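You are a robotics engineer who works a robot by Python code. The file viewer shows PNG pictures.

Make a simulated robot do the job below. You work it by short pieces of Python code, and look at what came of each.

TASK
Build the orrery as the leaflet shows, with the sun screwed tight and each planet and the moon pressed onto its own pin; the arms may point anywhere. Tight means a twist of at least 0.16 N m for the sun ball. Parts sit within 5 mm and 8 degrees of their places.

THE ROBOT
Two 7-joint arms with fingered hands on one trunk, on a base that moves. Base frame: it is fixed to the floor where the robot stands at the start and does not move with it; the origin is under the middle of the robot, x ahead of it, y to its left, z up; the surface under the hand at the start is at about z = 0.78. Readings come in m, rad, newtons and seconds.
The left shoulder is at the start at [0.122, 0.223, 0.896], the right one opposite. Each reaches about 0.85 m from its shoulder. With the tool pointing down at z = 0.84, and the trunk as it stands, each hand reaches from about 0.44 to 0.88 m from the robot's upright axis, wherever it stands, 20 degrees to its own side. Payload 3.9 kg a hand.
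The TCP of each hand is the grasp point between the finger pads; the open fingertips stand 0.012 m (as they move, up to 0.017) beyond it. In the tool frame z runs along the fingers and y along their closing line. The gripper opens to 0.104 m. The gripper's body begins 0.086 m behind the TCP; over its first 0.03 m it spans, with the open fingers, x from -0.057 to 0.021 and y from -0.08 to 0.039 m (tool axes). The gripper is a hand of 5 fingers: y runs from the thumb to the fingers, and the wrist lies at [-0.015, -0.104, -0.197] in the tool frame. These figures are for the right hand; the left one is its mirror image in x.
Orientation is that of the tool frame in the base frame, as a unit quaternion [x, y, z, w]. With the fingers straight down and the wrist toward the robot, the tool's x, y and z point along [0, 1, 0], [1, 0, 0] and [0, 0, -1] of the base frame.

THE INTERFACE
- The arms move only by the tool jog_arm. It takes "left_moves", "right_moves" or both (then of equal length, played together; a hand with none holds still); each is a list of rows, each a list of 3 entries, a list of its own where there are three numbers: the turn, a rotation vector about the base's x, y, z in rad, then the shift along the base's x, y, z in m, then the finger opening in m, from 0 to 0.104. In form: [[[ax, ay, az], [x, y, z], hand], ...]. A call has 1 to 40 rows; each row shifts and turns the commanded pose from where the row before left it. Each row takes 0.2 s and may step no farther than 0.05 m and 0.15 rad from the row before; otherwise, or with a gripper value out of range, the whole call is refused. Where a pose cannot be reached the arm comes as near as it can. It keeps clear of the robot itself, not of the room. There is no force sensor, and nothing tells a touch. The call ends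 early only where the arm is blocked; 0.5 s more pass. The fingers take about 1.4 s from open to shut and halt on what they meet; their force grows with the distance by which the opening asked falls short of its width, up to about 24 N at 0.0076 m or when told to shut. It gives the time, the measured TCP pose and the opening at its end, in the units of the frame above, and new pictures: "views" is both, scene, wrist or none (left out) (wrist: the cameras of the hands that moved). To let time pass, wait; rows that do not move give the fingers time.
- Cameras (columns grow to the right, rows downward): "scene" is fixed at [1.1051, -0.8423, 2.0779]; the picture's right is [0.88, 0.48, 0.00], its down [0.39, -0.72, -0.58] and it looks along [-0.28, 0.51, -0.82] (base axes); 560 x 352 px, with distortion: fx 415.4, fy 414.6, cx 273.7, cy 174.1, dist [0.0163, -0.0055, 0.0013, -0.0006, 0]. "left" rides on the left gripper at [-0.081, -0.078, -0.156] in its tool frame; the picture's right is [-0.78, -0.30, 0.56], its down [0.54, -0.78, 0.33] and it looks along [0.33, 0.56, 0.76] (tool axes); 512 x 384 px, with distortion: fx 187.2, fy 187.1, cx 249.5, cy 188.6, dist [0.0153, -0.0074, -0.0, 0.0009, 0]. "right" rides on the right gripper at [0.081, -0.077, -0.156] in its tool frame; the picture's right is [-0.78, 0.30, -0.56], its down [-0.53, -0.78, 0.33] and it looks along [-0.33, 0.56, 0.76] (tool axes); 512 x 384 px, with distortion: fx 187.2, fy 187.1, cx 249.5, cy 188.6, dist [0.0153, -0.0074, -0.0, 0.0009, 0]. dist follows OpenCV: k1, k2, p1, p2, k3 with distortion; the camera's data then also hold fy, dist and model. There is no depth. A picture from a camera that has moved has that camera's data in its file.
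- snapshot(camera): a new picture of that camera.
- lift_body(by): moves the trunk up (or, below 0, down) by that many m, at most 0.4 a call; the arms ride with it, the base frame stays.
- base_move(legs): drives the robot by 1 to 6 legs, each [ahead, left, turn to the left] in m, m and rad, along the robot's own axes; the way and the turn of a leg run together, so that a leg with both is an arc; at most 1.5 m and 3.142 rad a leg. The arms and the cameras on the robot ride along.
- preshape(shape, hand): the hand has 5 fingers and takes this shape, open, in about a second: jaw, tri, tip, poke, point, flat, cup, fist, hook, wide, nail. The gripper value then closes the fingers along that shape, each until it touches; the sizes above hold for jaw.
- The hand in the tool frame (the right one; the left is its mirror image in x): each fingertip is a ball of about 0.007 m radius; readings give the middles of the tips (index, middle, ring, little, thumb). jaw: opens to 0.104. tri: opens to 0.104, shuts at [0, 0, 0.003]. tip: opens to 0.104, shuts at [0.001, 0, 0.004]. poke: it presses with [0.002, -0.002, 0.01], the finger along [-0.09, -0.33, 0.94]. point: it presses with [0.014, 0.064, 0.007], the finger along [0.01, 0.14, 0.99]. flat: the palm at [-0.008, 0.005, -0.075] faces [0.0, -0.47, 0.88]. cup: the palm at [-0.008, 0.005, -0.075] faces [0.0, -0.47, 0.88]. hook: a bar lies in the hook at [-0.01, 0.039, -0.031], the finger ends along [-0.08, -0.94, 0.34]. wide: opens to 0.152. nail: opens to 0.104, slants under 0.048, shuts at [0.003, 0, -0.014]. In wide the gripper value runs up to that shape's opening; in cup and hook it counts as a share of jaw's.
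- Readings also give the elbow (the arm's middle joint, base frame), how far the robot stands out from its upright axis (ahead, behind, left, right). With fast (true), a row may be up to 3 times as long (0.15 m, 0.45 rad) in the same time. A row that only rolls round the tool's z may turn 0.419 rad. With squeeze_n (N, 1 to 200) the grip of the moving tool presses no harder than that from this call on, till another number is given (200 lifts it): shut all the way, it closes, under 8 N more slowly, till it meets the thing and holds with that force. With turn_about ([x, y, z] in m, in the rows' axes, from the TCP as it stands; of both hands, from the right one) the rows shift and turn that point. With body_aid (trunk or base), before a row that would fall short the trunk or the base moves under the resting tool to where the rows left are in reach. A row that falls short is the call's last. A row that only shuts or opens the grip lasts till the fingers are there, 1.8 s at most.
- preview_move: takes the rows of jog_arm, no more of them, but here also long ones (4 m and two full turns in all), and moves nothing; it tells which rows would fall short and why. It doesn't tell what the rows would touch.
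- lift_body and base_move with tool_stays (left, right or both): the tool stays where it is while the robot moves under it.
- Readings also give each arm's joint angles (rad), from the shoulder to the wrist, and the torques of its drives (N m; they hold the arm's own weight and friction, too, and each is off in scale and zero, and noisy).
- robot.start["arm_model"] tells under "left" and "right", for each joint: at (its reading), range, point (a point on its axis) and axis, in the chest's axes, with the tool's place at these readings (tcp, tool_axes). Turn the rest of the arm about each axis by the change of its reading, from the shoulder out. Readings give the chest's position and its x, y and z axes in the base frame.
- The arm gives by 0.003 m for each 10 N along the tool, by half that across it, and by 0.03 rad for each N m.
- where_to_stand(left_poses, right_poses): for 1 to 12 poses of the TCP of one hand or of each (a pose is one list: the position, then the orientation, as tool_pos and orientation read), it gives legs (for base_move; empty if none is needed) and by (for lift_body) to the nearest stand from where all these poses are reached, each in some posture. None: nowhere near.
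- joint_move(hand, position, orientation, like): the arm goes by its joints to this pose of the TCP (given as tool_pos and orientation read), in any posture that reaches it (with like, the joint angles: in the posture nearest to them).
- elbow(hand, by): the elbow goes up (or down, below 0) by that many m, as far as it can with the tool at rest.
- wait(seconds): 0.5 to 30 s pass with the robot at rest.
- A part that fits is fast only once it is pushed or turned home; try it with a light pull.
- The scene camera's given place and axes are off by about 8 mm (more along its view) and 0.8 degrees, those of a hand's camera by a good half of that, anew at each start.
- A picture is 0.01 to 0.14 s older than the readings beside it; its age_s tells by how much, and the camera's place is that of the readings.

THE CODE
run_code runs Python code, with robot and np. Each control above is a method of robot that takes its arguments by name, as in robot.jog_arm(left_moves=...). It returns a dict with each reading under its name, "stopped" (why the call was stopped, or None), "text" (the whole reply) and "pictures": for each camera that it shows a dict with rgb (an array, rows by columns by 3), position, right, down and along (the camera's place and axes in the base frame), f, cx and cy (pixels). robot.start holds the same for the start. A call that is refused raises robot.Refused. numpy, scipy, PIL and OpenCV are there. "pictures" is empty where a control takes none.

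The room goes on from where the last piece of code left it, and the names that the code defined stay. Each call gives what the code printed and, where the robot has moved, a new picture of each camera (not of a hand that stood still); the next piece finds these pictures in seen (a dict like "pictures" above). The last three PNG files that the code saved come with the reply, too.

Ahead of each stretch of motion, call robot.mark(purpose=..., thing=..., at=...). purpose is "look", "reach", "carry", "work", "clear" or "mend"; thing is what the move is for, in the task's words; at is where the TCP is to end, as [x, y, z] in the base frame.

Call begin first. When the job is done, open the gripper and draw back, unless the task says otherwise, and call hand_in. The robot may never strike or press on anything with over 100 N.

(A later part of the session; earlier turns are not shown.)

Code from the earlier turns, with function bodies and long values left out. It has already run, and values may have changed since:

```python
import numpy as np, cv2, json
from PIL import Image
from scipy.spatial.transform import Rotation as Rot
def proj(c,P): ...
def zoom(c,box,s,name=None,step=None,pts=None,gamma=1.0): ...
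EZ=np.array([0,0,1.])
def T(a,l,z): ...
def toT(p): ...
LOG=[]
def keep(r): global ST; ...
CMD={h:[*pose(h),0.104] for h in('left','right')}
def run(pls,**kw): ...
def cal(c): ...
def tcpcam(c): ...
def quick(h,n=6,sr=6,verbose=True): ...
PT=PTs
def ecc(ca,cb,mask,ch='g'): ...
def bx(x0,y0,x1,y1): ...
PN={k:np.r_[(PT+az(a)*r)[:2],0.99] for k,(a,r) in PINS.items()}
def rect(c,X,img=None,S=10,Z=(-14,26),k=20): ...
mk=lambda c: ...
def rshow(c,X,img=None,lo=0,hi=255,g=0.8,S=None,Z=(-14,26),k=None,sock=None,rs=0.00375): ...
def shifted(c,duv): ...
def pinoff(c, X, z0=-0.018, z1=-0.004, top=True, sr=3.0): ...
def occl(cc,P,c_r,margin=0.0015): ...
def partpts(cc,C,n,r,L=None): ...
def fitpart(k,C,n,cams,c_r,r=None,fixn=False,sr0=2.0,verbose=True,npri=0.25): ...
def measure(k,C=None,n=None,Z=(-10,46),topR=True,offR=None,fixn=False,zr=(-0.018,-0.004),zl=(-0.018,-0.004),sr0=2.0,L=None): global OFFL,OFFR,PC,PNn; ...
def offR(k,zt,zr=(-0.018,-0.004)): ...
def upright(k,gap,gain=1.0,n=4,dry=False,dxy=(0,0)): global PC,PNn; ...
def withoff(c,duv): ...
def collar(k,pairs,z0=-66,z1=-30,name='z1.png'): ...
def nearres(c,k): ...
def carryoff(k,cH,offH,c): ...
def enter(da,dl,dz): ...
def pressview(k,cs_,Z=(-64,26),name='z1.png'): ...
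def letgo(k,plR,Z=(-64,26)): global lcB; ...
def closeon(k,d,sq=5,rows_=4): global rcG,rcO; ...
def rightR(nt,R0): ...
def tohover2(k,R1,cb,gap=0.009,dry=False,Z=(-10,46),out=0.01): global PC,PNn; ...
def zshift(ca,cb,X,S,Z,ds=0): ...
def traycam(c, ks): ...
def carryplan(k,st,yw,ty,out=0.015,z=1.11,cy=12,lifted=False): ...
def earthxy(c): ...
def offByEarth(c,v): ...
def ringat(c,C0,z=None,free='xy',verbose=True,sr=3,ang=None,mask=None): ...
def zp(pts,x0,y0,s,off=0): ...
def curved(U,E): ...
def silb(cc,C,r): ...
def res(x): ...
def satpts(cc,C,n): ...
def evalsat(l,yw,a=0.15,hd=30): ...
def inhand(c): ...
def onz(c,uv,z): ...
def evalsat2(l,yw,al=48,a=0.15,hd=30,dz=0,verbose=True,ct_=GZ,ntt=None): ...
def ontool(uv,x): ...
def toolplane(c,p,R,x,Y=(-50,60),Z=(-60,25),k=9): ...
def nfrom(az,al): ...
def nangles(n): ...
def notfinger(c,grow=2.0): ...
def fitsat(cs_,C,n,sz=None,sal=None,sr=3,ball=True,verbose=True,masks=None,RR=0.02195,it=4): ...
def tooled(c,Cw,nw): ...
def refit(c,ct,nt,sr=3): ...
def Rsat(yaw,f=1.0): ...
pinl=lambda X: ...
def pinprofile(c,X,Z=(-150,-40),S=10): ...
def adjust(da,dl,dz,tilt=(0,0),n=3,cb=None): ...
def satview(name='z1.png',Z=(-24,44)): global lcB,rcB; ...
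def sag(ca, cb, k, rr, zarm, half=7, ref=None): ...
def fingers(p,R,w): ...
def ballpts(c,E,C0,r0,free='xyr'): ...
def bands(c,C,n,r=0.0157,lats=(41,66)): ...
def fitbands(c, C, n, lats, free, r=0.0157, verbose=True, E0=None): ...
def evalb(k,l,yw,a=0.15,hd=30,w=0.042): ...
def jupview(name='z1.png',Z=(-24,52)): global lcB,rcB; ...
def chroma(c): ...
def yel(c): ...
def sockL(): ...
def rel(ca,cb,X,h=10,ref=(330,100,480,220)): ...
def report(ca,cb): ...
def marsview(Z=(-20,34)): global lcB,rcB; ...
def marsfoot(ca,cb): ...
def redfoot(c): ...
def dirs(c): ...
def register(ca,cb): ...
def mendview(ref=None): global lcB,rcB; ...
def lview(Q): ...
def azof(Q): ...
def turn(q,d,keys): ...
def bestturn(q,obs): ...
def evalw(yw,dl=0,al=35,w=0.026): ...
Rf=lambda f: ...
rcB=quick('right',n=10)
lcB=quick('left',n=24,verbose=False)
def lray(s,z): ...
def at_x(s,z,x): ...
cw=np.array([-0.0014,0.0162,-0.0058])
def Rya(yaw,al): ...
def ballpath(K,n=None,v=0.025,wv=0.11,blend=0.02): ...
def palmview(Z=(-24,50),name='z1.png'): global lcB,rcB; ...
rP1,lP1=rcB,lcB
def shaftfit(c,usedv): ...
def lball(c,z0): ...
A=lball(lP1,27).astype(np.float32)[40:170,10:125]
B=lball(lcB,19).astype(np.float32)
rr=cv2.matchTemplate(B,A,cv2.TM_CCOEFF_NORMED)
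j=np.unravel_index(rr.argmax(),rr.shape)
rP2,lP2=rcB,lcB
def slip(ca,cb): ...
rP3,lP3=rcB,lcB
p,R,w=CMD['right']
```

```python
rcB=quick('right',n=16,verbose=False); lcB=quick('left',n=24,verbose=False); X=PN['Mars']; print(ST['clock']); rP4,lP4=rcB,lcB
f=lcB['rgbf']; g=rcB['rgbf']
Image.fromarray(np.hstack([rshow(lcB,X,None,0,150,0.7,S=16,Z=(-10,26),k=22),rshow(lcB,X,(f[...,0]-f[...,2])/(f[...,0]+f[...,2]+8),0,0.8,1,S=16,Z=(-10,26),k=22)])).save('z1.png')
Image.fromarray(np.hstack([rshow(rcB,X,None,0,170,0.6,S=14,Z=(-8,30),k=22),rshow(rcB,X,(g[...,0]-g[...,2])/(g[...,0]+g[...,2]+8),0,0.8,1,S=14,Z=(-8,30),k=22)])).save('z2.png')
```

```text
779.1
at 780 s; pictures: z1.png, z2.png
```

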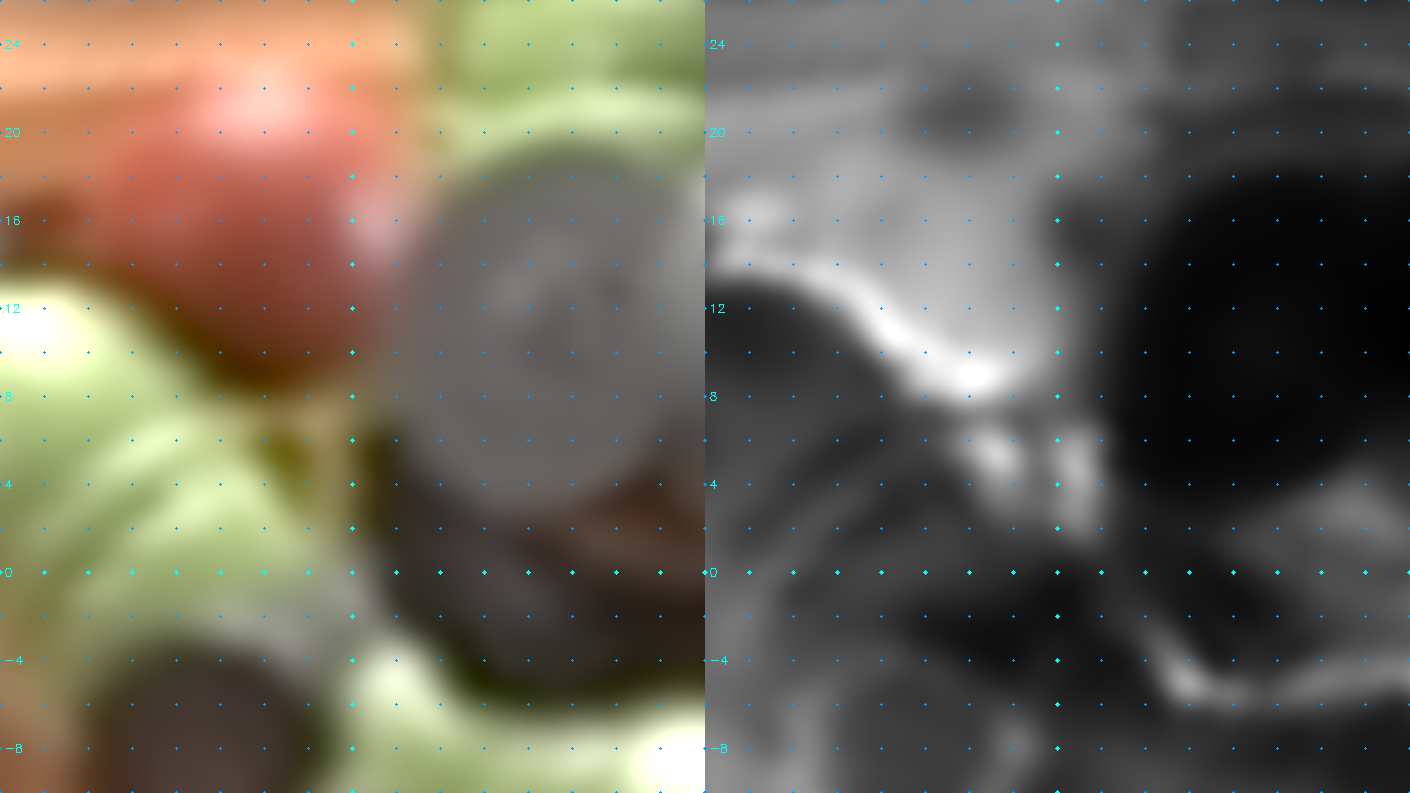

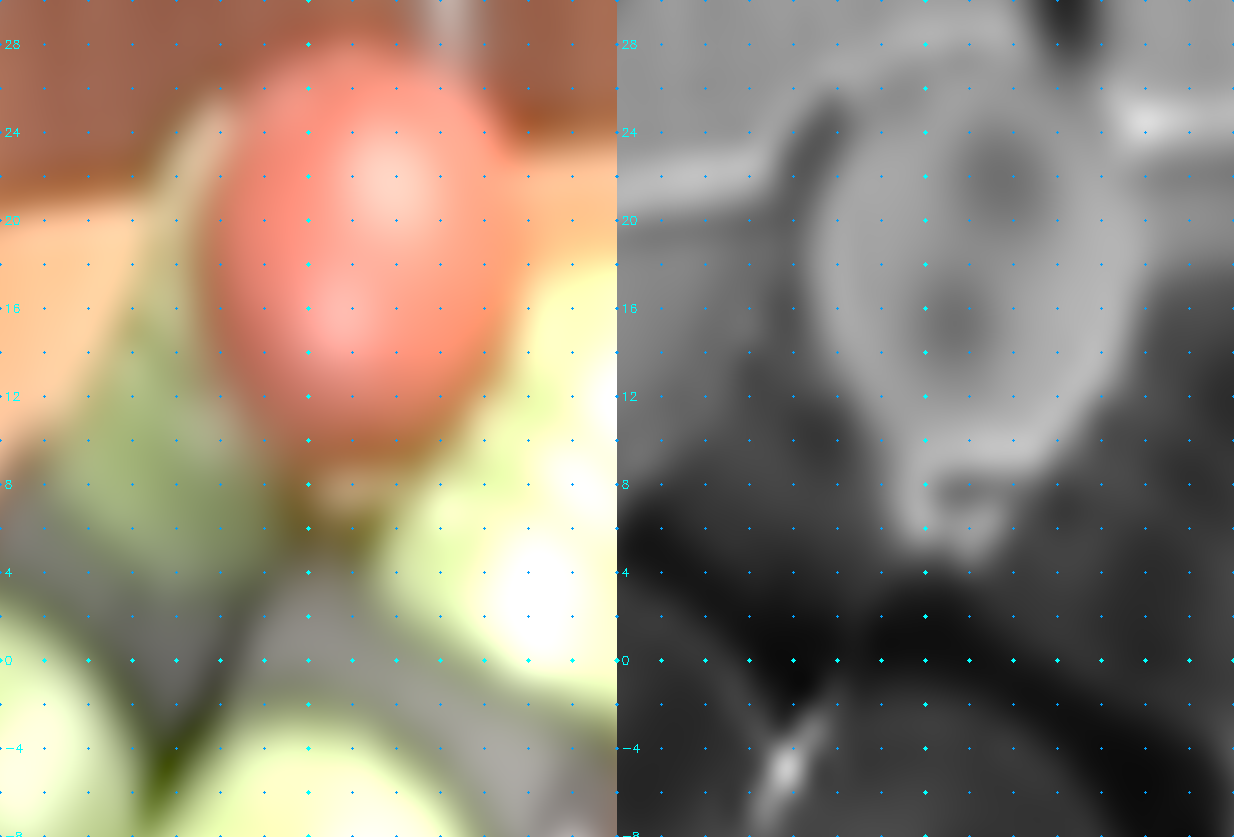

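```python
import inspect
print(PN['Mars'], toT(PN['Mars']), CMD['right'])
```

```text
[0.7563 0.5377 0.9838] [0.6099 0.6994 0.9838] [array([0.7674, 0.5424, 1.0117]), array([[ 0.5169, -0.2376,  0.8224],
       [-0.8539, -0.0758,  0.5148],
       [-0.06  , -0.9684, -0.2421]]), 0.026]
at 780 s; pictures: none, as the robot has not moved
```

```python
palmview()
Image.fromarray(np.hstack([rcB['rgb'],lcB['rgb']])).save('z2.png')
print(cal(rcB)['position'], toT(cal(rcB)['position']), toT(cal(lcB)['position']))
print(np.linalg.norm(cal(rcB)['position']-PN['Mars']),np.linalg.norm(cal(lcB)['position']-PN['Mars']))
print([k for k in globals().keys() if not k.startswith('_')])
```

```text
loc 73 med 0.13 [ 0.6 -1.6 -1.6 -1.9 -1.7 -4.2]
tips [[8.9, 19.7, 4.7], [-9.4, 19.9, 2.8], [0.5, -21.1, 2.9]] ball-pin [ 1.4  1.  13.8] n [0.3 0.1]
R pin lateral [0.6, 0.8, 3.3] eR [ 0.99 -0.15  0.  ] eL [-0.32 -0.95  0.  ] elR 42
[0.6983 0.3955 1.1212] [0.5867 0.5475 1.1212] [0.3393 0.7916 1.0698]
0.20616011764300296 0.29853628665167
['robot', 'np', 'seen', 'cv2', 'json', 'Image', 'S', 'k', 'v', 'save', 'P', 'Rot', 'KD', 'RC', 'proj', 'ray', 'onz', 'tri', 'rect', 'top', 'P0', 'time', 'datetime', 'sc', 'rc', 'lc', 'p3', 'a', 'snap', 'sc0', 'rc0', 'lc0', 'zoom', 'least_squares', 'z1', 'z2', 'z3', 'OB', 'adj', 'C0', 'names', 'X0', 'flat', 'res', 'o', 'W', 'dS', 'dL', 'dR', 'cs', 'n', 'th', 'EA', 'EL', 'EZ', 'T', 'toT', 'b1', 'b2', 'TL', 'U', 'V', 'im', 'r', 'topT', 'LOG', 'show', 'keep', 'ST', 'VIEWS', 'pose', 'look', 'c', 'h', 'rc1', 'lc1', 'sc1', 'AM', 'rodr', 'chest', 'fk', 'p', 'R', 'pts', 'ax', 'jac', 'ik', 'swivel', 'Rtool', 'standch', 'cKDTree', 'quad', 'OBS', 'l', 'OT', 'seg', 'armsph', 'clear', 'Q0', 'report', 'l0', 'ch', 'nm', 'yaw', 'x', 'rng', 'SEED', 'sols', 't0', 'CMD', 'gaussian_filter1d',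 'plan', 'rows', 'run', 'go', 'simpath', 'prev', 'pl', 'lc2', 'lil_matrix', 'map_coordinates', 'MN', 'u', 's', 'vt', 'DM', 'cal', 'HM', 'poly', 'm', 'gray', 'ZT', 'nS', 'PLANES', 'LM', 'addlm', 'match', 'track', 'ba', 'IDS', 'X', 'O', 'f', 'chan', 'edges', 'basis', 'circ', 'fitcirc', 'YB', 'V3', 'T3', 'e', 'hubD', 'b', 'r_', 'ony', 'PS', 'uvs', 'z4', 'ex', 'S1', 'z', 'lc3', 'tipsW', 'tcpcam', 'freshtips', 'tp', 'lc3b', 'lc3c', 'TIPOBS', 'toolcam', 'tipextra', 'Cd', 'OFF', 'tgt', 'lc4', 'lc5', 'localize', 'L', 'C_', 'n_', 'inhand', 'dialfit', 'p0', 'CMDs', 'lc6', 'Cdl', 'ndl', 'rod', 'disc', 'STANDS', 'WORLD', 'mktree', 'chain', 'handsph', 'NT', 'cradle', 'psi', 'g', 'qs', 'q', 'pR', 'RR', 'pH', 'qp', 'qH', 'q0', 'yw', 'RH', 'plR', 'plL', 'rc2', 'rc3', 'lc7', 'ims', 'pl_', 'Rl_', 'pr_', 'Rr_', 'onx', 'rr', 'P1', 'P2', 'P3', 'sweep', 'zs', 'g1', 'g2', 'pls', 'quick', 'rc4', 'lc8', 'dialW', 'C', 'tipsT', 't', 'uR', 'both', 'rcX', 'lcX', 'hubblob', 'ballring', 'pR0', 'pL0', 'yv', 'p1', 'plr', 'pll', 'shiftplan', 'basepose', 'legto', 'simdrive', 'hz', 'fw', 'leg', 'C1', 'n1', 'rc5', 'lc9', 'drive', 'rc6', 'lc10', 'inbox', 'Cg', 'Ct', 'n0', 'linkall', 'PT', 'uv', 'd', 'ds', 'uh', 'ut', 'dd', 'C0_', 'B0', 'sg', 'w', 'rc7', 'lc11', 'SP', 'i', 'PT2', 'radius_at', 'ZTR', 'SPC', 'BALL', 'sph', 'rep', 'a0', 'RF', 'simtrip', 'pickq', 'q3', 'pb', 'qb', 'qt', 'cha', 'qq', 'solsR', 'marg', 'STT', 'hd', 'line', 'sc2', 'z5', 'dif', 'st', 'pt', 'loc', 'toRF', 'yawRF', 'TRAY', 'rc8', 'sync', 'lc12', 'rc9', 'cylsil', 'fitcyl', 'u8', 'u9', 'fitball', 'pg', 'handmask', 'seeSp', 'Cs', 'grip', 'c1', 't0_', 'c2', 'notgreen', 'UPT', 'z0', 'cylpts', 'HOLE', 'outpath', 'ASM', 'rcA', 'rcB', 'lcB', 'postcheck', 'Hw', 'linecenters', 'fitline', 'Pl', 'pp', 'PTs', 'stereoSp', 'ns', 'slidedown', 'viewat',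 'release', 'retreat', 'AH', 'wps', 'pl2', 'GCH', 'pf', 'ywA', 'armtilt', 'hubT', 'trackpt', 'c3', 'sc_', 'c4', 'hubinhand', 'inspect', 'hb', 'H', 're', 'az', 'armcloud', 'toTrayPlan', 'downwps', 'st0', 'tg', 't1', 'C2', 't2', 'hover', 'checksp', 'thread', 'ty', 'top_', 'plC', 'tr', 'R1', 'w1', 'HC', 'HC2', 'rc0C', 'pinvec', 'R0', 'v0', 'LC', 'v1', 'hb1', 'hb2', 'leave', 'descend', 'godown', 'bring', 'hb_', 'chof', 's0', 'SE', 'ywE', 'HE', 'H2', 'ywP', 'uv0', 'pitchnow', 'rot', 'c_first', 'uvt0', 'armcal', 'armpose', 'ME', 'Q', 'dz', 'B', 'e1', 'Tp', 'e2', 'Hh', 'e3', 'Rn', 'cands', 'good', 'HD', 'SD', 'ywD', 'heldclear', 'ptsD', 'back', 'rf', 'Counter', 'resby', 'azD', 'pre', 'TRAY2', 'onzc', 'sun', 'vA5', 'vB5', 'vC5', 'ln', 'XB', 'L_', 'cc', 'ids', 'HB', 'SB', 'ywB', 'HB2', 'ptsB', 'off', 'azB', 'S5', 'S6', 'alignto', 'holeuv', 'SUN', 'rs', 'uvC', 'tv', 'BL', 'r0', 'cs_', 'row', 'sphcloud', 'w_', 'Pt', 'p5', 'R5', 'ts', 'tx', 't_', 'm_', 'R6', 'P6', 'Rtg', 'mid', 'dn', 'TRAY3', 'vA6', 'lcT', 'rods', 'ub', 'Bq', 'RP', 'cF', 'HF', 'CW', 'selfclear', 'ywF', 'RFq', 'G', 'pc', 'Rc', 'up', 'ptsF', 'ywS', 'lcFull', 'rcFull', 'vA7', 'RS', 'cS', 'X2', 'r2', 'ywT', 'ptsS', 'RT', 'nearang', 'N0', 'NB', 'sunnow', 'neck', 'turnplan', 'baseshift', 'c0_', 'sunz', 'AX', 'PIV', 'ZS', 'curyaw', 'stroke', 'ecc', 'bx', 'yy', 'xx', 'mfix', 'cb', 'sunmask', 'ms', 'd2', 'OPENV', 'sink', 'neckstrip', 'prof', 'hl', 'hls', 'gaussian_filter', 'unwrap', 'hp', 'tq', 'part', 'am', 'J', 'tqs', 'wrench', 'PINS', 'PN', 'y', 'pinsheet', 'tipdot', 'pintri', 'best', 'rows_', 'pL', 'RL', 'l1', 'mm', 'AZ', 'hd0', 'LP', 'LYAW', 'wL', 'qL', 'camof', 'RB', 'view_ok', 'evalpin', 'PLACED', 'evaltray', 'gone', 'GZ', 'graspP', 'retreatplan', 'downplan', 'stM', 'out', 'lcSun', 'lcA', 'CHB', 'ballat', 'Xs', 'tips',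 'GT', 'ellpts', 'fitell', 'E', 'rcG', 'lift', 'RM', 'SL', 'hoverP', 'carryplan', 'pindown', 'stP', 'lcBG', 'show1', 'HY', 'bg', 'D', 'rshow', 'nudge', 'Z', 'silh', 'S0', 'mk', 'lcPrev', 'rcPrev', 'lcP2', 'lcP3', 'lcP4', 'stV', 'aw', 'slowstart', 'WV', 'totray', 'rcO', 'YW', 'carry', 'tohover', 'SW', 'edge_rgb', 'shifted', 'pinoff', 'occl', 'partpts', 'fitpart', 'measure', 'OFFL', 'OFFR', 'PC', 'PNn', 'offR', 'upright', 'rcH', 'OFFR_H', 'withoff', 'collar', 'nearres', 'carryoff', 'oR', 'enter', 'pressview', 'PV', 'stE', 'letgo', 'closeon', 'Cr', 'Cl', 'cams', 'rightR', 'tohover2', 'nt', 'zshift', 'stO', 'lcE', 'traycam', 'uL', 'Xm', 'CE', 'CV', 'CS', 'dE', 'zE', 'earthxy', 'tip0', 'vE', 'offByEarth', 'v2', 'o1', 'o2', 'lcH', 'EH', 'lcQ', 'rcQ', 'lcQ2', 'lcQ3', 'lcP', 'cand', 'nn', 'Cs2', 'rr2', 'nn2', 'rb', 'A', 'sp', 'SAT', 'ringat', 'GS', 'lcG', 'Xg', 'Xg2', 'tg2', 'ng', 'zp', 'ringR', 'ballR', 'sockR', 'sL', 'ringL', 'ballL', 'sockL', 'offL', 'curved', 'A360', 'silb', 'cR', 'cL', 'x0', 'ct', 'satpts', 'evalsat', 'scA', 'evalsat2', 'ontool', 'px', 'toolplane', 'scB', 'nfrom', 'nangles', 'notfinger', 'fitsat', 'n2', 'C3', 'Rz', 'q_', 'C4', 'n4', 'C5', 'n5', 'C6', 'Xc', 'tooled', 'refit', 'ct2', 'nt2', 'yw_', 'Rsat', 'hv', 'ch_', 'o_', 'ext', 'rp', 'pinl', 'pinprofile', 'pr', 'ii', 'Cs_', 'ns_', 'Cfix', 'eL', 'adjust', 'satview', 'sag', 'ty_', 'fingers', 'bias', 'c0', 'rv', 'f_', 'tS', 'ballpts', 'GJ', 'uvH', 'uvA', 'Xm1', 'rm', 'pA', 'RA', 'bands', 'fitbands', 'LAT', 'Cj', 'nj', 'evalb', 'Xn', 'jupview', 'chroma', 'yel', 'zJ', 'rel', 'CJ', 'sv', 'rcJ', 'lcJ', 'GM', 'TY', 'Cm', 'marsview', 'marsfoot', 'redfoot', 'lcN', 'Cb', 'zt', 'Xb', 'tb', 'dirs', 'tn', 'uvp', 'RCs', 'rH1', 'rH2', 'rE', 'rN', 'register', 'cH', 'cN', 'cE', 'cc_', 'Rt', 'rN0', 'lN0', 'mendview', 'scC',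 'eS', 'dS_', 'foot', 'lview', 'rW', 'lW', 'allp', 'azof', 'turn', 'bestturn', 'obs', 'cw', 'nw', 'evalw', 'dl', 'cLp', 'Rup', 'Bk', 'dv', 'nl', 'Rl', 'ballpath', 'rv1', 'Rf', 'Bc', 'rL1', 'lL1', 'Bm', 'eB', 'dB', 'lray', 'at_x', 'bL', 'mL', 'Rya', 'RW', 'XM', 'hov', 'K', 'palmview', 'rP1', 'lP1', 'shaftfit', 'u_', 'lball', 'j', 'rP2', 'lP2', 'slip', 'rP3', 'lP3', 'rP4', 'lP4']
at 780 s; pictures: z1.png, z2.png
```

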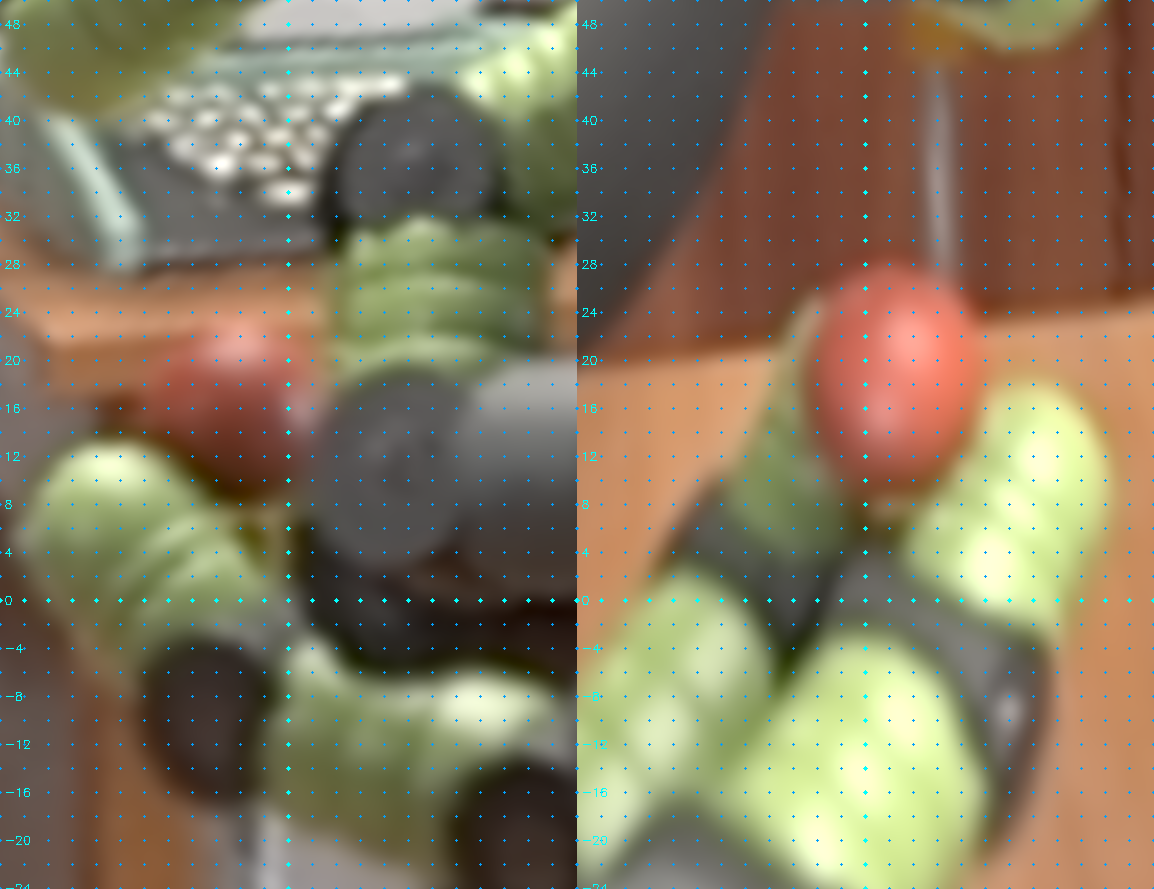

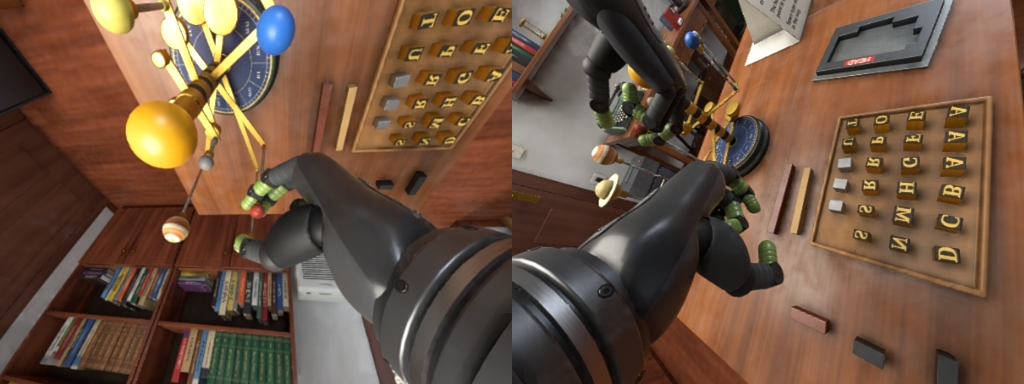

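```python
X=PN['Mars']
Image.fromarray(np.hstack([rshow(c,X,None,0,200,0.6,S=14,Z=(-14,28),k=16) for c in (lP2,lP3,lcB)])).save('z1.png')
Image.fromarray(np.hstack([rshow(c,X,None,0,230,0.6,S=14,Z=(-8,34),k=16) for c in (rP2,rP3,rcB)])).save('z2.png')
for c in (rP1,rP2,rP3,rP4,rcB):
    p,R=tcpcam(c); print(np.round(1000*toT(p+R@cw-X),2))
```

```text
[ 1.01  0.04 29.55]
[-1.05  0.98 21.91]
[ 0.89  0.72 16.93]
[ 1.39  1.04 13.8 ]
[ 1.4   1.05 13.8 ]
at 780 s; pictures: z1.png, z2.png
```

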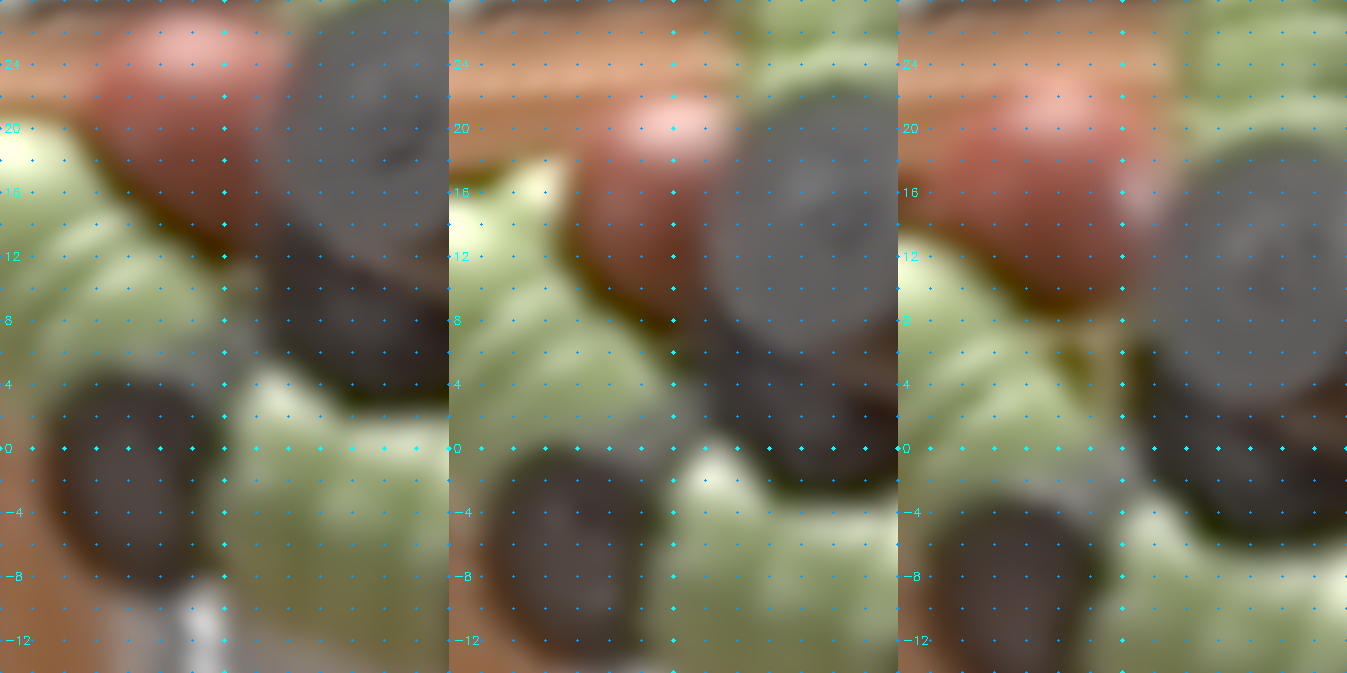

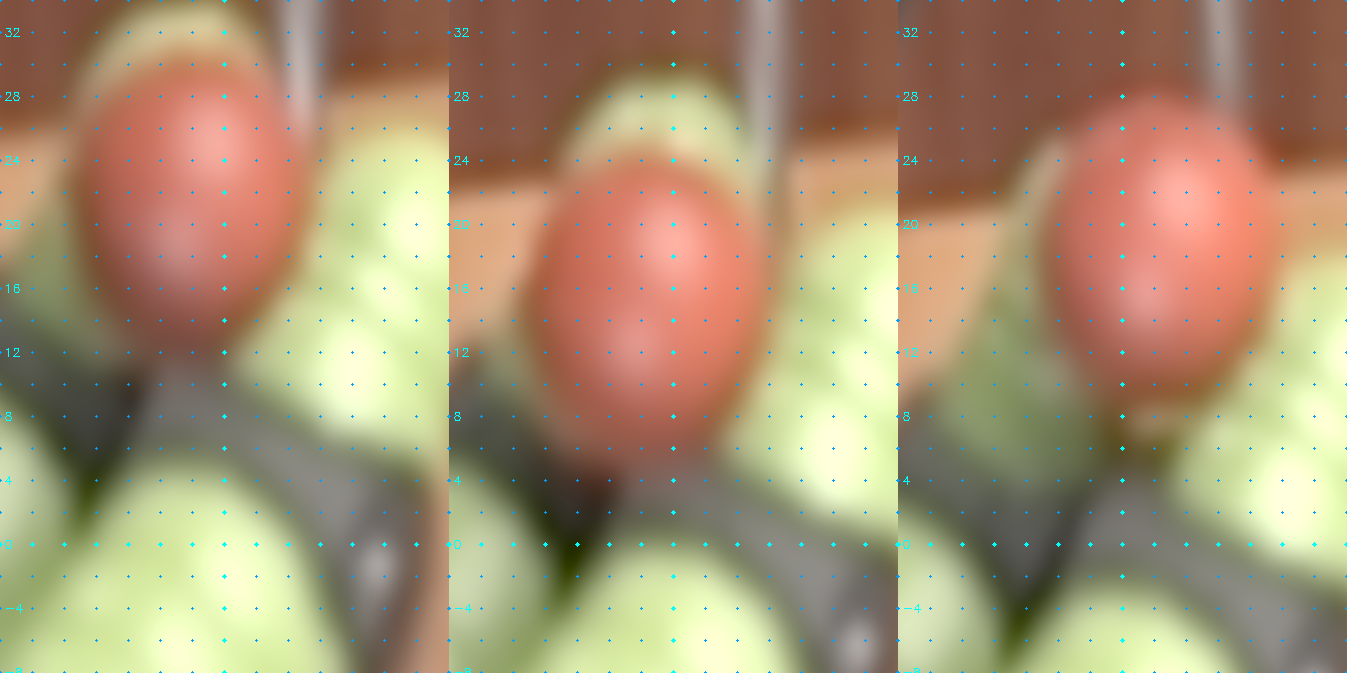

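```python
for i,l in enumerate(LOG):
    if l['clock']>470:
        print(i,l['clock'],np.round(toT(np.array(l['right_tool_pos'])),4),l['right_width'],l['right_shape'],np.round(l['right_joint torques'][:4],1))
```

```text
0.6065 1.0111] 0.0301 tri [24.2 -2.7 10.9  2.7]
198 509.9 [0.6665 0.6066 1.011 ] 0.0301 tri [24.4 -3.  11.1  2.5]
199 510.4 [0.6665 0.6066 1.011 ] 0.0301 tri [24.4 -2.8 11.2  2.6]
200 515.5 [0.6769 0.2517 1.1097] 0.0221 tri [12.1 -3.8  8.  -1.5]
201 519.1 [ 0.6723 -0.2568  1.1097] 0.0221 tri [12.3 -3.2  8.3 -1.3]
202 521.2 [ 0.6502 -0.2569  0.8372] 0.0221 tri [13.3  3.6  6.8  2.1]
203 522.9 [ 0.6507 -0.2569  0.8098] 0.0221 tri [13.4  3.6  6.7  2.3]
204 524.6 [ 0.6504 -0.2576  0.808 ] 0.0042 tri [13.9  3.   6.8  2.2]
205 526.2 [ 0.6512 -0.2578  0.83  ] 0.0036 tri [14.   1.7  7.6  1.6]
206 530.7 [0.6375 0.0458 1.1118] 0.0033 tri [20.5  0.3  9.4 -1.3]
207 534.6 [0.6489 0.6488 1.1108] 0.0046 tri [21.   0.4  9.8 -0.3]
208 536.1 [0.6487 0.6421 1.0123] 0.0046 tri [19.9  0.1  9.5 -0.2]
209 537.3 [0.6484 0.6416 1.0042] 0.0048 tri [20.4 -0.6  9.7 -0.2]
210 538.3 [0.6475 0.6422 1.0012] 0.0048 tri [19.4  0.6  8.9 -0.2]
211 539.3 [0.648  0.6411 0.9969] 0.0049 tri [18.9  0.6  8.2 -0.7]
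212 540.0 [0.6455 0.6426 0.9942] 0.0046 tri [18.   0.5  7.2  0.2]
213 540.8 [0.647  0.6407 0.9932] 0.0046 tri [16.5  1.1  6.2 -0.4]
214 541.6 [0.6463 0.6417 0.9889] 0.0045 tri [19.2  1.9  8.2  0. ]
215 543.0 [0.6473 0.6405 0.9909] 0.0038 tri [21.9 -1.1 11.1  0.5]
216 543.7 [0.6475 0.6411 0.9923] 0.0042 tri [23.8 -0.1 12.2  0.5]
217 548.7 [0.6833 0.3154 1.1126] 0.029 tri [ 8.6 -2.4  8.6 -0.7]
218 552.9 [ 0.6778 -0.3453  1.1124] 0.029 tri [ 8.5 -1.6  8.4 -0.8]
219 555.7 [ 0.6496 -0.3506  0.8427] 0.029 tri [9.  7.  8.1 2.6]
220 557.1 [ 0.6545 -0.3482  0.812 ] 0.029 tri [8.7 6.  7.2 2. ]
221 559.2 [ 0.6509 -0.3482  0.8104] 0.0095 tri [9.5 6.1 7.8 2.3]
222 563.5 [ 0.6873 -0.0427  1.1119] 0.0075 tri [20.3 -0.3  9.8 -0.3]
223 567.4 [0.6898 0.5279 1.1102] 0.0085 tri [21.6  0.3  9.7  0.3]
224 569.8 [0.685  0.5418 1.0146] 0.007 tri [20.8  0.9  9.8  0.4]
225 570.9 [0.6816 0.5465 1.0102] 0.007 tri [22.9  0.6  9.3  0.7]
226 572.1 [0.6841 0.5426 1.0045] 0.0071 tri [22.9 -0.3  9.4  0.3]
227 573.2 [0.6827 0.542  0.9983] 0.0072 tri [22.3 -0.1  9.2  0.7]
228 574.2 [0.6832 0.5421 0.9939] 0.0082 tri [20.3 -0.5  8.2  0.1]
229 575.0 [0.6846 0.5423 0.9933] 0.007 tri [19.1 -0.8  7.5  0.3]
230 576.2 [0.6821 0.5439 0.9993] 0.0081 tri [25.8  1.7 10.6 -0.3]
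231 581.8 [0.6787 0.1338 1.1131] 0.0291 tri [ 5.3 -2.8  8.1 -0.8]
232 585.5 [ 0.6789 -0.4321  1.1111] 0.0291 tri [ 5.9 -2.   8.4 -0.6]
233 587.7 [ 0.6515 -0.4368  0.8411] 0.0291 tri [8.7 6.7 6.7 2.1]
234 589.0 [ 0.6516 -0.4356  0.8145] 0.0291 tri [8.  5.8 6.6 2.4]
235 591.5 [ 0.6514 -0.4365  0.8121] 0.0107 tri [8.8 6.1 6.3 2.5]
236 593.4 [ 0.6509 -0.4375  0.8114] 0.0269 tri [8.4 7.2 6.7 2.2]
237 595.2 [ 0.6509 -0.4375  0.8114] 0.0117 tri [9.  6.5 6.4 2.3]
238 601.2 [0.5905 0.0297 1.1115] 0.01 tri [20.3  0.7  9.7 -0.5]
239 604.1 [0.5877 0.5474 1.1104] 0.0115 tri [21.1  1.2  9.5 -0. ]
240 605.7 [0.6039 0.5399 1.0136] 0.0106 tri [19.4  1.4  9.9  1.5]
241 606.6 [0.6039 0.5415 1.0105] 0.0106 tri [20.   1.  10.2  1.2]
242 607.6 [0.6036 0.5436 1.004 ] 0.0106 tri [19.9  1.1  9.4  0.9]
243 609.2 [0.6037 0.5429 0.9947] 0.009 tri [20.3  0.8 10.   1.5]
244 610.2 [0.6047 0.5434 0.9976] 0.0102 tri [21.3  0.6 11.8  2.2]
245 616.0 [0.6757 0.0474 1.1119] 0.0202 tri [ 2.7  0.1  8.2 -0.8]
246 619.2 [ 0.6659 -0.488   1.1123] 0.0202 tri [ 2.4  1.2  8.6 -1.3]
247 621.3 [ 0.6513 -0.4851  0.8338] 0.0201 tri [4.3 6.9 7.2 1.6]
248 622.6 [ 0.6504 -0.4834  0.8093] 0.0201 tri [5.2 8.2 7.  1.8]
249 625.2 [ 0.6487 -0.4845  0.8093] 0.0012 tri [4.2 8.7 6.8 1.6]
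250 626.6 [ 0.6499 -0.4852  0.8274] 0.0017 tri [5.7 8.2 7.2 2.1]
251 632.1 [0.6098 0.0424 1.1096] 0.0002 tri [22.7  0.9  8.9  0.6]
252 635.3 [0.611  0.5092 1.1099] 0.0002 tri [22.5  1.2  8.7  0.8]
253 637.0 [0.6147 0.5243 1.0119] 0.0002 tri [21.5  0.6  8.6  1. ]
254 638.1 [0.6123 0.5259 1.0059] 0.0002 tri [22.4 -0.9  9.   1.4]
255 639.1 [0.6138 0.5259 1.0024] 0.0021 tri [22.  -0.1  8.9  1.3]
256 640.0 [0.613  0.5244 1.0002] 0.0008 tri [22.6 -0.5  8.9  1.6]
257 641.0 [0.6121 0.5237 0.9927] 0.0026 tri [20.8  0.2  7.9  1. ]
258 641.9 [0.6126 0.5246 0.9905] 0.0028 tri [19.8 -0.4  7.1  1. ]
259 643.0 [0.6142 0.5264 0.995 ] 0.0024 tri [23.9 -1.   9.8  2.1]
260 647.4 [0.6786 0.2259 1.1118] 0.0551 tri [14.5  2.3  8.8  0.2]
261 650.5 [ 0.6823 -0.209   1.1128] 0.0555 tri [13.8  2.7  8.6 -0.1]
262 653.2 [ 0.6508 -0.2074  0.8446] 0.0554 tri [12.9  7.   8.   2.5]
263 654.8 [ 0.6526 -0.2095  0.8138] 0.0554 tri [11.5  8.3  8.   3.1]
264 657.3 [ 0.6515 -0.2091  0.8117] 0.0237 tri [11.9  7.8  8.   3.6]
265 658.8 [ 0.6525 -0.2089  0.8353] 0.0015 tri [11.6  7.8  8.5  3.7]
266 660.9 [ 0.7101 -0.2436  0.8419] 0.038 tri [12.4  8.5  8.7  2.8]
267 662.5 [ 0.7096 -0.247   0.8026] 0.04 tri [12.3  8.1  8.5  2.8]
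268 664.7 [ 0.7108 -0.247   0.8005] 0.0181 tri [13.3  8.1  8.3  3. ]
269 666.1 [ 0.7105 -0.2482  0.8134] 0.0181 tri [13.   9.   8.8  3.1]
270 669.7 [0.6362 0.0397 1.103 ] 0.0182 tri [23.8  0.8  8.   0.7]
271 674.2 [0.646  0.7741 1.1032] 0.0189 tri [24.5  1.2  8.   0.7]
272 676.5 [0.6352 0.7841 1.0156] 0.017 tri [26.4  0.1  6.   1.5]
273 677.3 [0.636  0.7854 1.0135] 0.0175 tri [26.1 -0.7  4.7  1.4]
274 678.4 [0.635  0.7878 1.0076] 0.0175 tri [25.5  0.8  4.8  1.6]
275 679.1 [0.6357 0.7865 1.0025] 0.0175 tri [25.2  0.8  4.7  1.6]
276 679.8 [0.634  0.7887 1.    ] 0.0176 tri [24.1  0.1  3.8  0.9]
277 680.9 [0.6342 0.7878 0.9977] 0.0175 tri [22.9  2.   3.1  1.1]
278 682.2 [0.6361 0.7852 1.0053] 0.0175 tri [28.4 -1.   6.   2.2]
279 688.7 [0.6771 0.3577 1.1109] 0.0419 tri [ 5.6 -2.9  8.6 -1.1]
280 692.7 [ 0.651  -0.3937  1.1115] 0.0419 tri [ 6.4 -2.9  8.8 -0.8]
281 695.1 [ 0.6533 -0.3919  0.8472] 0.0419 tri [7.9 6.  8.4 1.8]
282 697.4 [ 0.6528 -0.3961  0.8164] 0.0419 tri [7.5 6.7 7.7 1.5]
283 699.9 [ 0.652  -0.3965  0.817 ] 0.0244 tri [8.4 5.9 8.2 1.6]
284 701.4 [ 0.6527 -0.3943  0.8355] 0.024 tri [7.7 5.4 8.1 1.8]
285 706.6 [0.7033 0.0285 1.1102] 0.0239 tri [24.6 -0.5  8.4  0.2]
286 710.9 [0.7237 0.7312 1.1099] 0.0239 tri [25.1  0.3  8.   0.8]
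287 712.7 [0.7184 0.736  1.0182] 0.0239 tri [26.4  0.8  7.6  1.6]
288 713.3 [0.7199 0.7343 1.0163] 0.0239 tri [25.4  0.7  7.8  1.4]
289 714.8 [0.7203 0.7356 1.0087] 0.0239 tri [26.7  0.4  7.4  1.3]
290 716.3 [0.7197 0.736  1.0015] 0.0244 tri [25.2  1.   6.9  1.4]
291 717.2 [0.7211 0.7368 0.9987] 0.0223 tri [23.4  1.   6.2  1.3]
292 718.4 [0.7208 0.7345 1.0069] 0.0187 tri [28.5 -0.2  9.4  1.9]
293 724.1 [0.6814 0.3897 1.1108] 0.0263 tri [10.9 -1.5  9.7 -0.8]
294 728.4 [ 0.6808 -0.3081  1.1107] 0.0263 tri [ 9.6 -0.5  9.2 -0.5]
295 730.6 [ 0.6511 -0.3035  0.8406] 0.0263 tri [9.3 5.4 8.2 2.1]
296 732.1 [ 0.6522 -0.3049  0.8092] 0.0263 tri [9.8 6.  7.6 2.5]
297 734.3 [ 0.651  -0.3042  0.809 ] 0.0053 tri [10.   6.3  7.9  2.5]
298 735.7 [ 0.6512 -0.3044  0.8277] 0.0049 tri [10.4  6.2  7.9  2.1]
299 741.1 [0.5895 0.0383 1.1118] 0.0046 tri [21.1  0.4 10.  -0.2]
300 744.9 [0.5774 0.6946 1.1116] 0.0043 tri [21.1 -0.8  9.2 -0.8]
301 746.4 [0.5907 0.6882 1.0123] 0.0039 tri [21.3 -0.3  9.9  0.3]
302 747.3 [0.5906 0.6872 1.0067] 0.0039 tri [21.1  0.8  9.7  0.7]
303 748.6 [0.5917 0.6859 1.0007] 0.0039 tri [20.8 -0.3  9.7  0.1]
304 750.0 [0.5894 0.687  0.9939] 0.0036 tri [20.2  0.6  8.8 -0. ]
305 751.5 [0.5894 0.6858 0.9891] 0.0055 tri [22.9 -1.3 11.   0.7]
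306 752.4 [0.5911 0.6845 0.9931] 0.0024 tri [24.6 -2.4 13.1  1.7]
307 754.1 [0.5917 0.685  0.9983] 0.002 tri [21.2  0.3 10.   0.4]
308 754.7 [0.5898 0.6852 0.9964] 0.0019 tri [21.4 -0.3 10.2  0.8]
309 755.7 [0.5886 0.6852 0.9944] 0.0018 tri [21.   0.8  9.7  1.1]
310 756.7 [0.5895 0.6847 0.9912] 0.0018 tri [21.9 -0.4 10.4  0.2]
311 758.0 [0.5894 0.6869 0.9866] 0.0008 tri [21.  -1.   9.9  0.5]
312 766.6 [0.5891 0.6872 0.9864] 0.025 tri [21.8 -0.3 10.   0.8]
313 769.8 [0.5974 0.705  1.0764] 0.0252 tri [26.5  0.1  4.3  1.3]
314 775.8 [0.6199 0.7068 1.0279] 0.0253 tri [20.2  0.8  9.2 -0.1]
315 776.9 [0.6198 0.7084 1.0199] 0.0253 tri [19.7  0.6  9.  -0.1]
316 778.0 [0.6198 0.7071 1.0149] 0.0253 tri [19.5  1.   8.8 -0.7]
317 779.1 [0.6206 0.708  1.0111] 0.0271 tri [21.1  0.8  9.3  0.1]
at 780 s; pictures: none, as the robot has not moved
```

```python
print(LOG[-1]['text'])
for i in (217,218,219,220,231,232,233,234,293,294,295,296,309,310,311,312,313,314,315,316,317):
    l=LOG[i]; t=np.array(l['right_fingertips']); 
    R=Rot.from_quat(l['right_orientation']).as_matrix(); p=np.array(l['right_tool_pos'])
    tt=(t-p)@R if np.abs(t).max()>0.3 else t
    print(i,l['right_width'],np.round(1000*tt[[0,1,4]],1).tolist(),'gap %.1f'%(1000*np.linalg.norm(tt[0]-tt[1])))
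```

```text
clock: 779.1
left_tool_pos: [0.6196, 0.6591, 0.9107]
left_orientation: [0.976, 0.216, -0.001, 0.004]
left_width: 0.03
left_shape: nail
left_fingertips: [[-0.0031, 0.0222, -0.0146], [0.0092, -0.0042, -0.0468], [0.0258, -0.007, -0.0553], [0.0357, -0.0073, -0.0617], [-0.002, -0.0224, -0.0147]]
left_joint angles: [1.258, 0.88, -1.431, 1.761, 1.744, -0.962, -0.698]
left_joint torques: [13.93, 2.23, 7.1, 1.68, 0.46, 0.67, 0.01]
left_elbow: [0.3235, 0.9077, 1.1374]
right_tool_pos: [0.7687, 0.5436, 1.0111]
right_orientation: [0.675, -0.404, 0.283, -0.548]
right_width: 0.0271
right_shape: tri
right_fingertips: [[0.0089, 0.0197, 0.0047], [-0.0094, 0.0199, 0.0028], [-0.0246, -0.007, -0.055], [-0.0358, -0.0085, -0.0616], [0.0005, -0.0211, 0.0029]]
right_joint angles: [1.667, 0.428, -1.803, 1.869, 0.895, -1.122, -1.695]
right_joint torques: [21.07, 0.76, 9.34, 0.1, -0.29, 0.05, 0.01]
right_elbow: [0.6503, 0.1674, 1.2271]
right joints allow a turn about the tool's z of: [3.142, -2.443]
trunk travel left (down, up): [-0.318, 0.073]
robot x, y, heading: [0.2413, 0.3995, 0.303]
stands out: [0.568, 0.353, 0.535, 0.405]
chest position: [0.2209, 0.394, 1.2071]
chest axes: [[0.9554, 0.2945, -0.0207], [-0.2945, 0.9556, -0.0008], [0.0195, 0.0069, 0.9998]]
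217 0.029 [[8.8, 22.0, 4.3], [-7.6, 22.3, 3.8], [0.0, -23.1, 3.4]] gap 16.4
218 0.029 [[8.8, 22.0, 4.3], [-7.6, 22.3, 3.8], [0.0, -23.1, 3.4]] gap 16.4
219 0.029 [[8.8, 22.0, 4.3], [-7.6, 22.3, 3.8], [0.0, -23.1, 3.4]] gap 16.4
220 0.029 [[8.8, 22.0, 4.3], [-7.6, 22.3, 3.8], [0.0, -23.1, 3.4]] gap 16.4
231 0.0291 [[10.0, 20.6, 4.5], [-9.1, 21.9, 4.0], [0.0, -23.5, 3.0]] gap 19.2
232 0.0291 [[10.0, 20.6, 4.5], [-9.1, 21.9, 4.0], [0.0, -23.5, 3.0]] gap 19.2
233 0.0291 [[10.0, 20.6, 4.5], [-9.1, 21.9, 4.0], [0.0, -23.5, 3.0]] gap 19.2
234 0.0291 [[10.0, 20.6, 4.5], [-9.1, 21.9, 4.0], [0.0, -23.5, 3.0]] gap 19.2
293 0.0263 [[8.8, 19.3, 4.1], [-9.6, 20.4, 4.6], [-0.1, -20.8, 2.9]] gap 18.4
294 0.0263 [[8.8, 19.3, 4.1], [-9.6, 20.4, 4.6], [-0.1, -20.8, 2.9]] gap 18.4
295 0.0263 [[8.8, 19.3, 4.1], [-9.6, 20.4, 4.6], [-0.1, -20.8, 2.9]] gap 18.4
296 0.0263 [[8.8, 19.3, 4.1], [-9.6, 20.4, 4.6], [-0.1, -20.8, 2.9]] gap 18.4
309 0.0018 [[9.4, 7.1, 3.0], [-9.0, 5.4, 4.3], [-0.3, -8.1, 2.7]] gap 18.5
310 0.0018 [[9.4, 7.1, 3.0], [-9.0, 5.4, 4.3], [-0.3, -8.1, 2.7]] gap 18.5
311 0.0008 [[8.1, 6.9, 4.0], [-8.7, 2.4, 3.1], [1.6, -5.8, 2.5]] gap 17.4
312 0.025 [[8.9, 19.7, 4.7], [-9.0, 20.2, 4.1], [0.5, -21.1, 2.9]] gap 17.9
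313 0.0252 [[8.9, 19.7, 4.7], [-7.9, 20.0, 3.9], [0.5, -21.1, 2.9]] gap 16.8
314 0.0253 [[8.9, 19.7, 4.7], [-7.9, 20.0, 3.9], [0.5, -21.1, 2.9]] gap 16.8
315 0.0253 [[8.9, 19.7, 4.7], [-7.9, 20.0, 3.9], [0.5, -21.1, 2.9]] gap 16.8
316 0.0253 [[8.9, 19.7, 4.7], [-8.9, 19.8, 3.8], [0.5, -21.1, 2.9]] gap 17.8
317 0.0271 [[8.9, 19.7, 4.7], [-9.4, 19.9, 2.8], [0.5, -21.1, 2.9]] gap 18.4
at 780 s; pictures: none, as the robot has not moved
```

```python
for c in (lP1,lP3,lP4,lcB): print(sag(lP2,c,'Mars',0.075,0.872,half=5), sag(lP2,c,'Mars',0.09,0.872,half=4))
X=PN['Mars']
Image.fromarray(np.hstack([rshow(c,X,None,0,200,0.6,S=16,Z=(-120,28),k=7) for c in (lP1,lP2,lP3,lcB)]+[rshow(c,X,None,0,230,0.6,S=16,Z=(-120,28),k=7) for c in (rP2,rcB)])).save('z1.png')
print([ (n, globals()[n]) for n in ('mL','bL','Bm','nl','Bc','Bk')])
```

```text
(-0.2, array([ 0.  , -0.03])) (-0.1, array([ 0.  , -0.03]))
(-0.96, array([ 0., -0.])) (-0.66, array([ 0., -0.]))
(-1.45, array([ 0., -0.])) (-1.28, array([ 0., -0.]))
(-1.43, array([0., 0.])) (-1.27, array([0., 0.]))
[('mL', array([0.    , 0.0327, 0.0023])), ('bL', array([-0.0005,  0.0184, -0.0013])), ('Bm', array([0.7546, 0.5657, 1.0737])), ('nl', array([-0.2985,  0.167 , -0.9397])), ('Bc', array([0.7517, 0.5605, 1.0737])), ('Bk', array([0.7489, 0.558 , 1.072 ]))]
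at 780 s; pictures: z1.png
```

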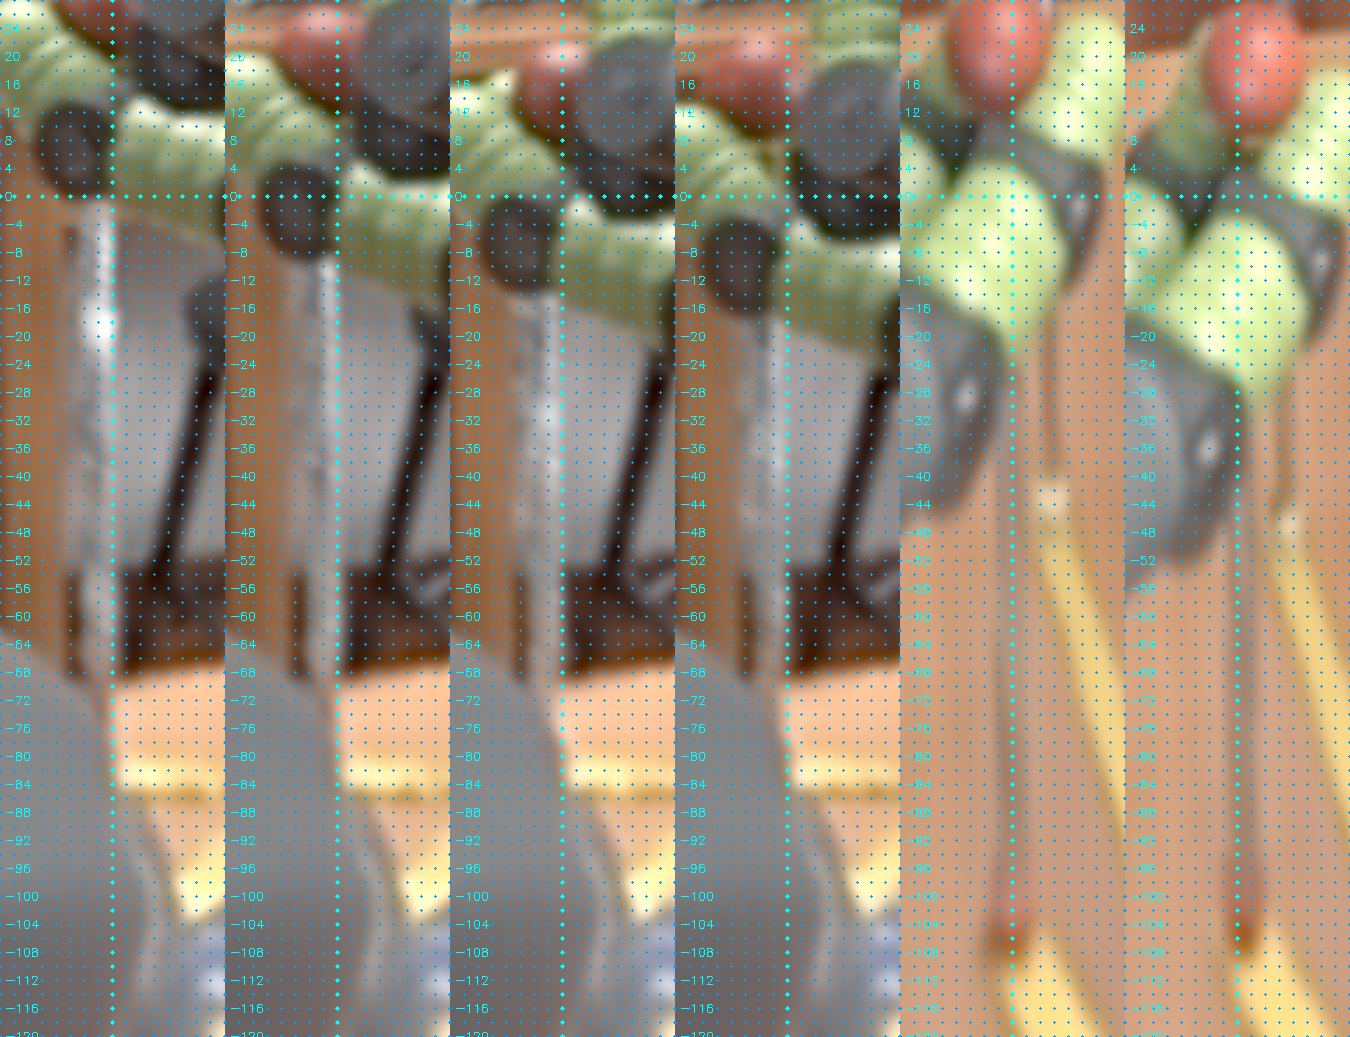

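```python
box=(70,95,250,215)
def dimg(a,b,k=4): return np.clip(128+k*(b['rgbf']/b['rgbf'].mean()*a['rgbf'].mean()-a['rgbf']),0,255).astype(np.uint8)
pts=proj(cal(lcB),np.array([PN['Mars']-EZ*z for z in (0,0.03,0.06,0.09,0.11)]+[np.r_[(PT+(PN['Mars']-PT)*f)[:2],0.872] for f in (0.3,0.6,0.8)]))
Image.fromarray(np.vstack([zoom(lcB,box,7,None,None,pts,gamma=0.7)[:640],zoom(dimg(lP2,lcB),box,7,None,None)[:640]])).save('z1.png')
```

```text
at 780 s; pictures: z1.png
```

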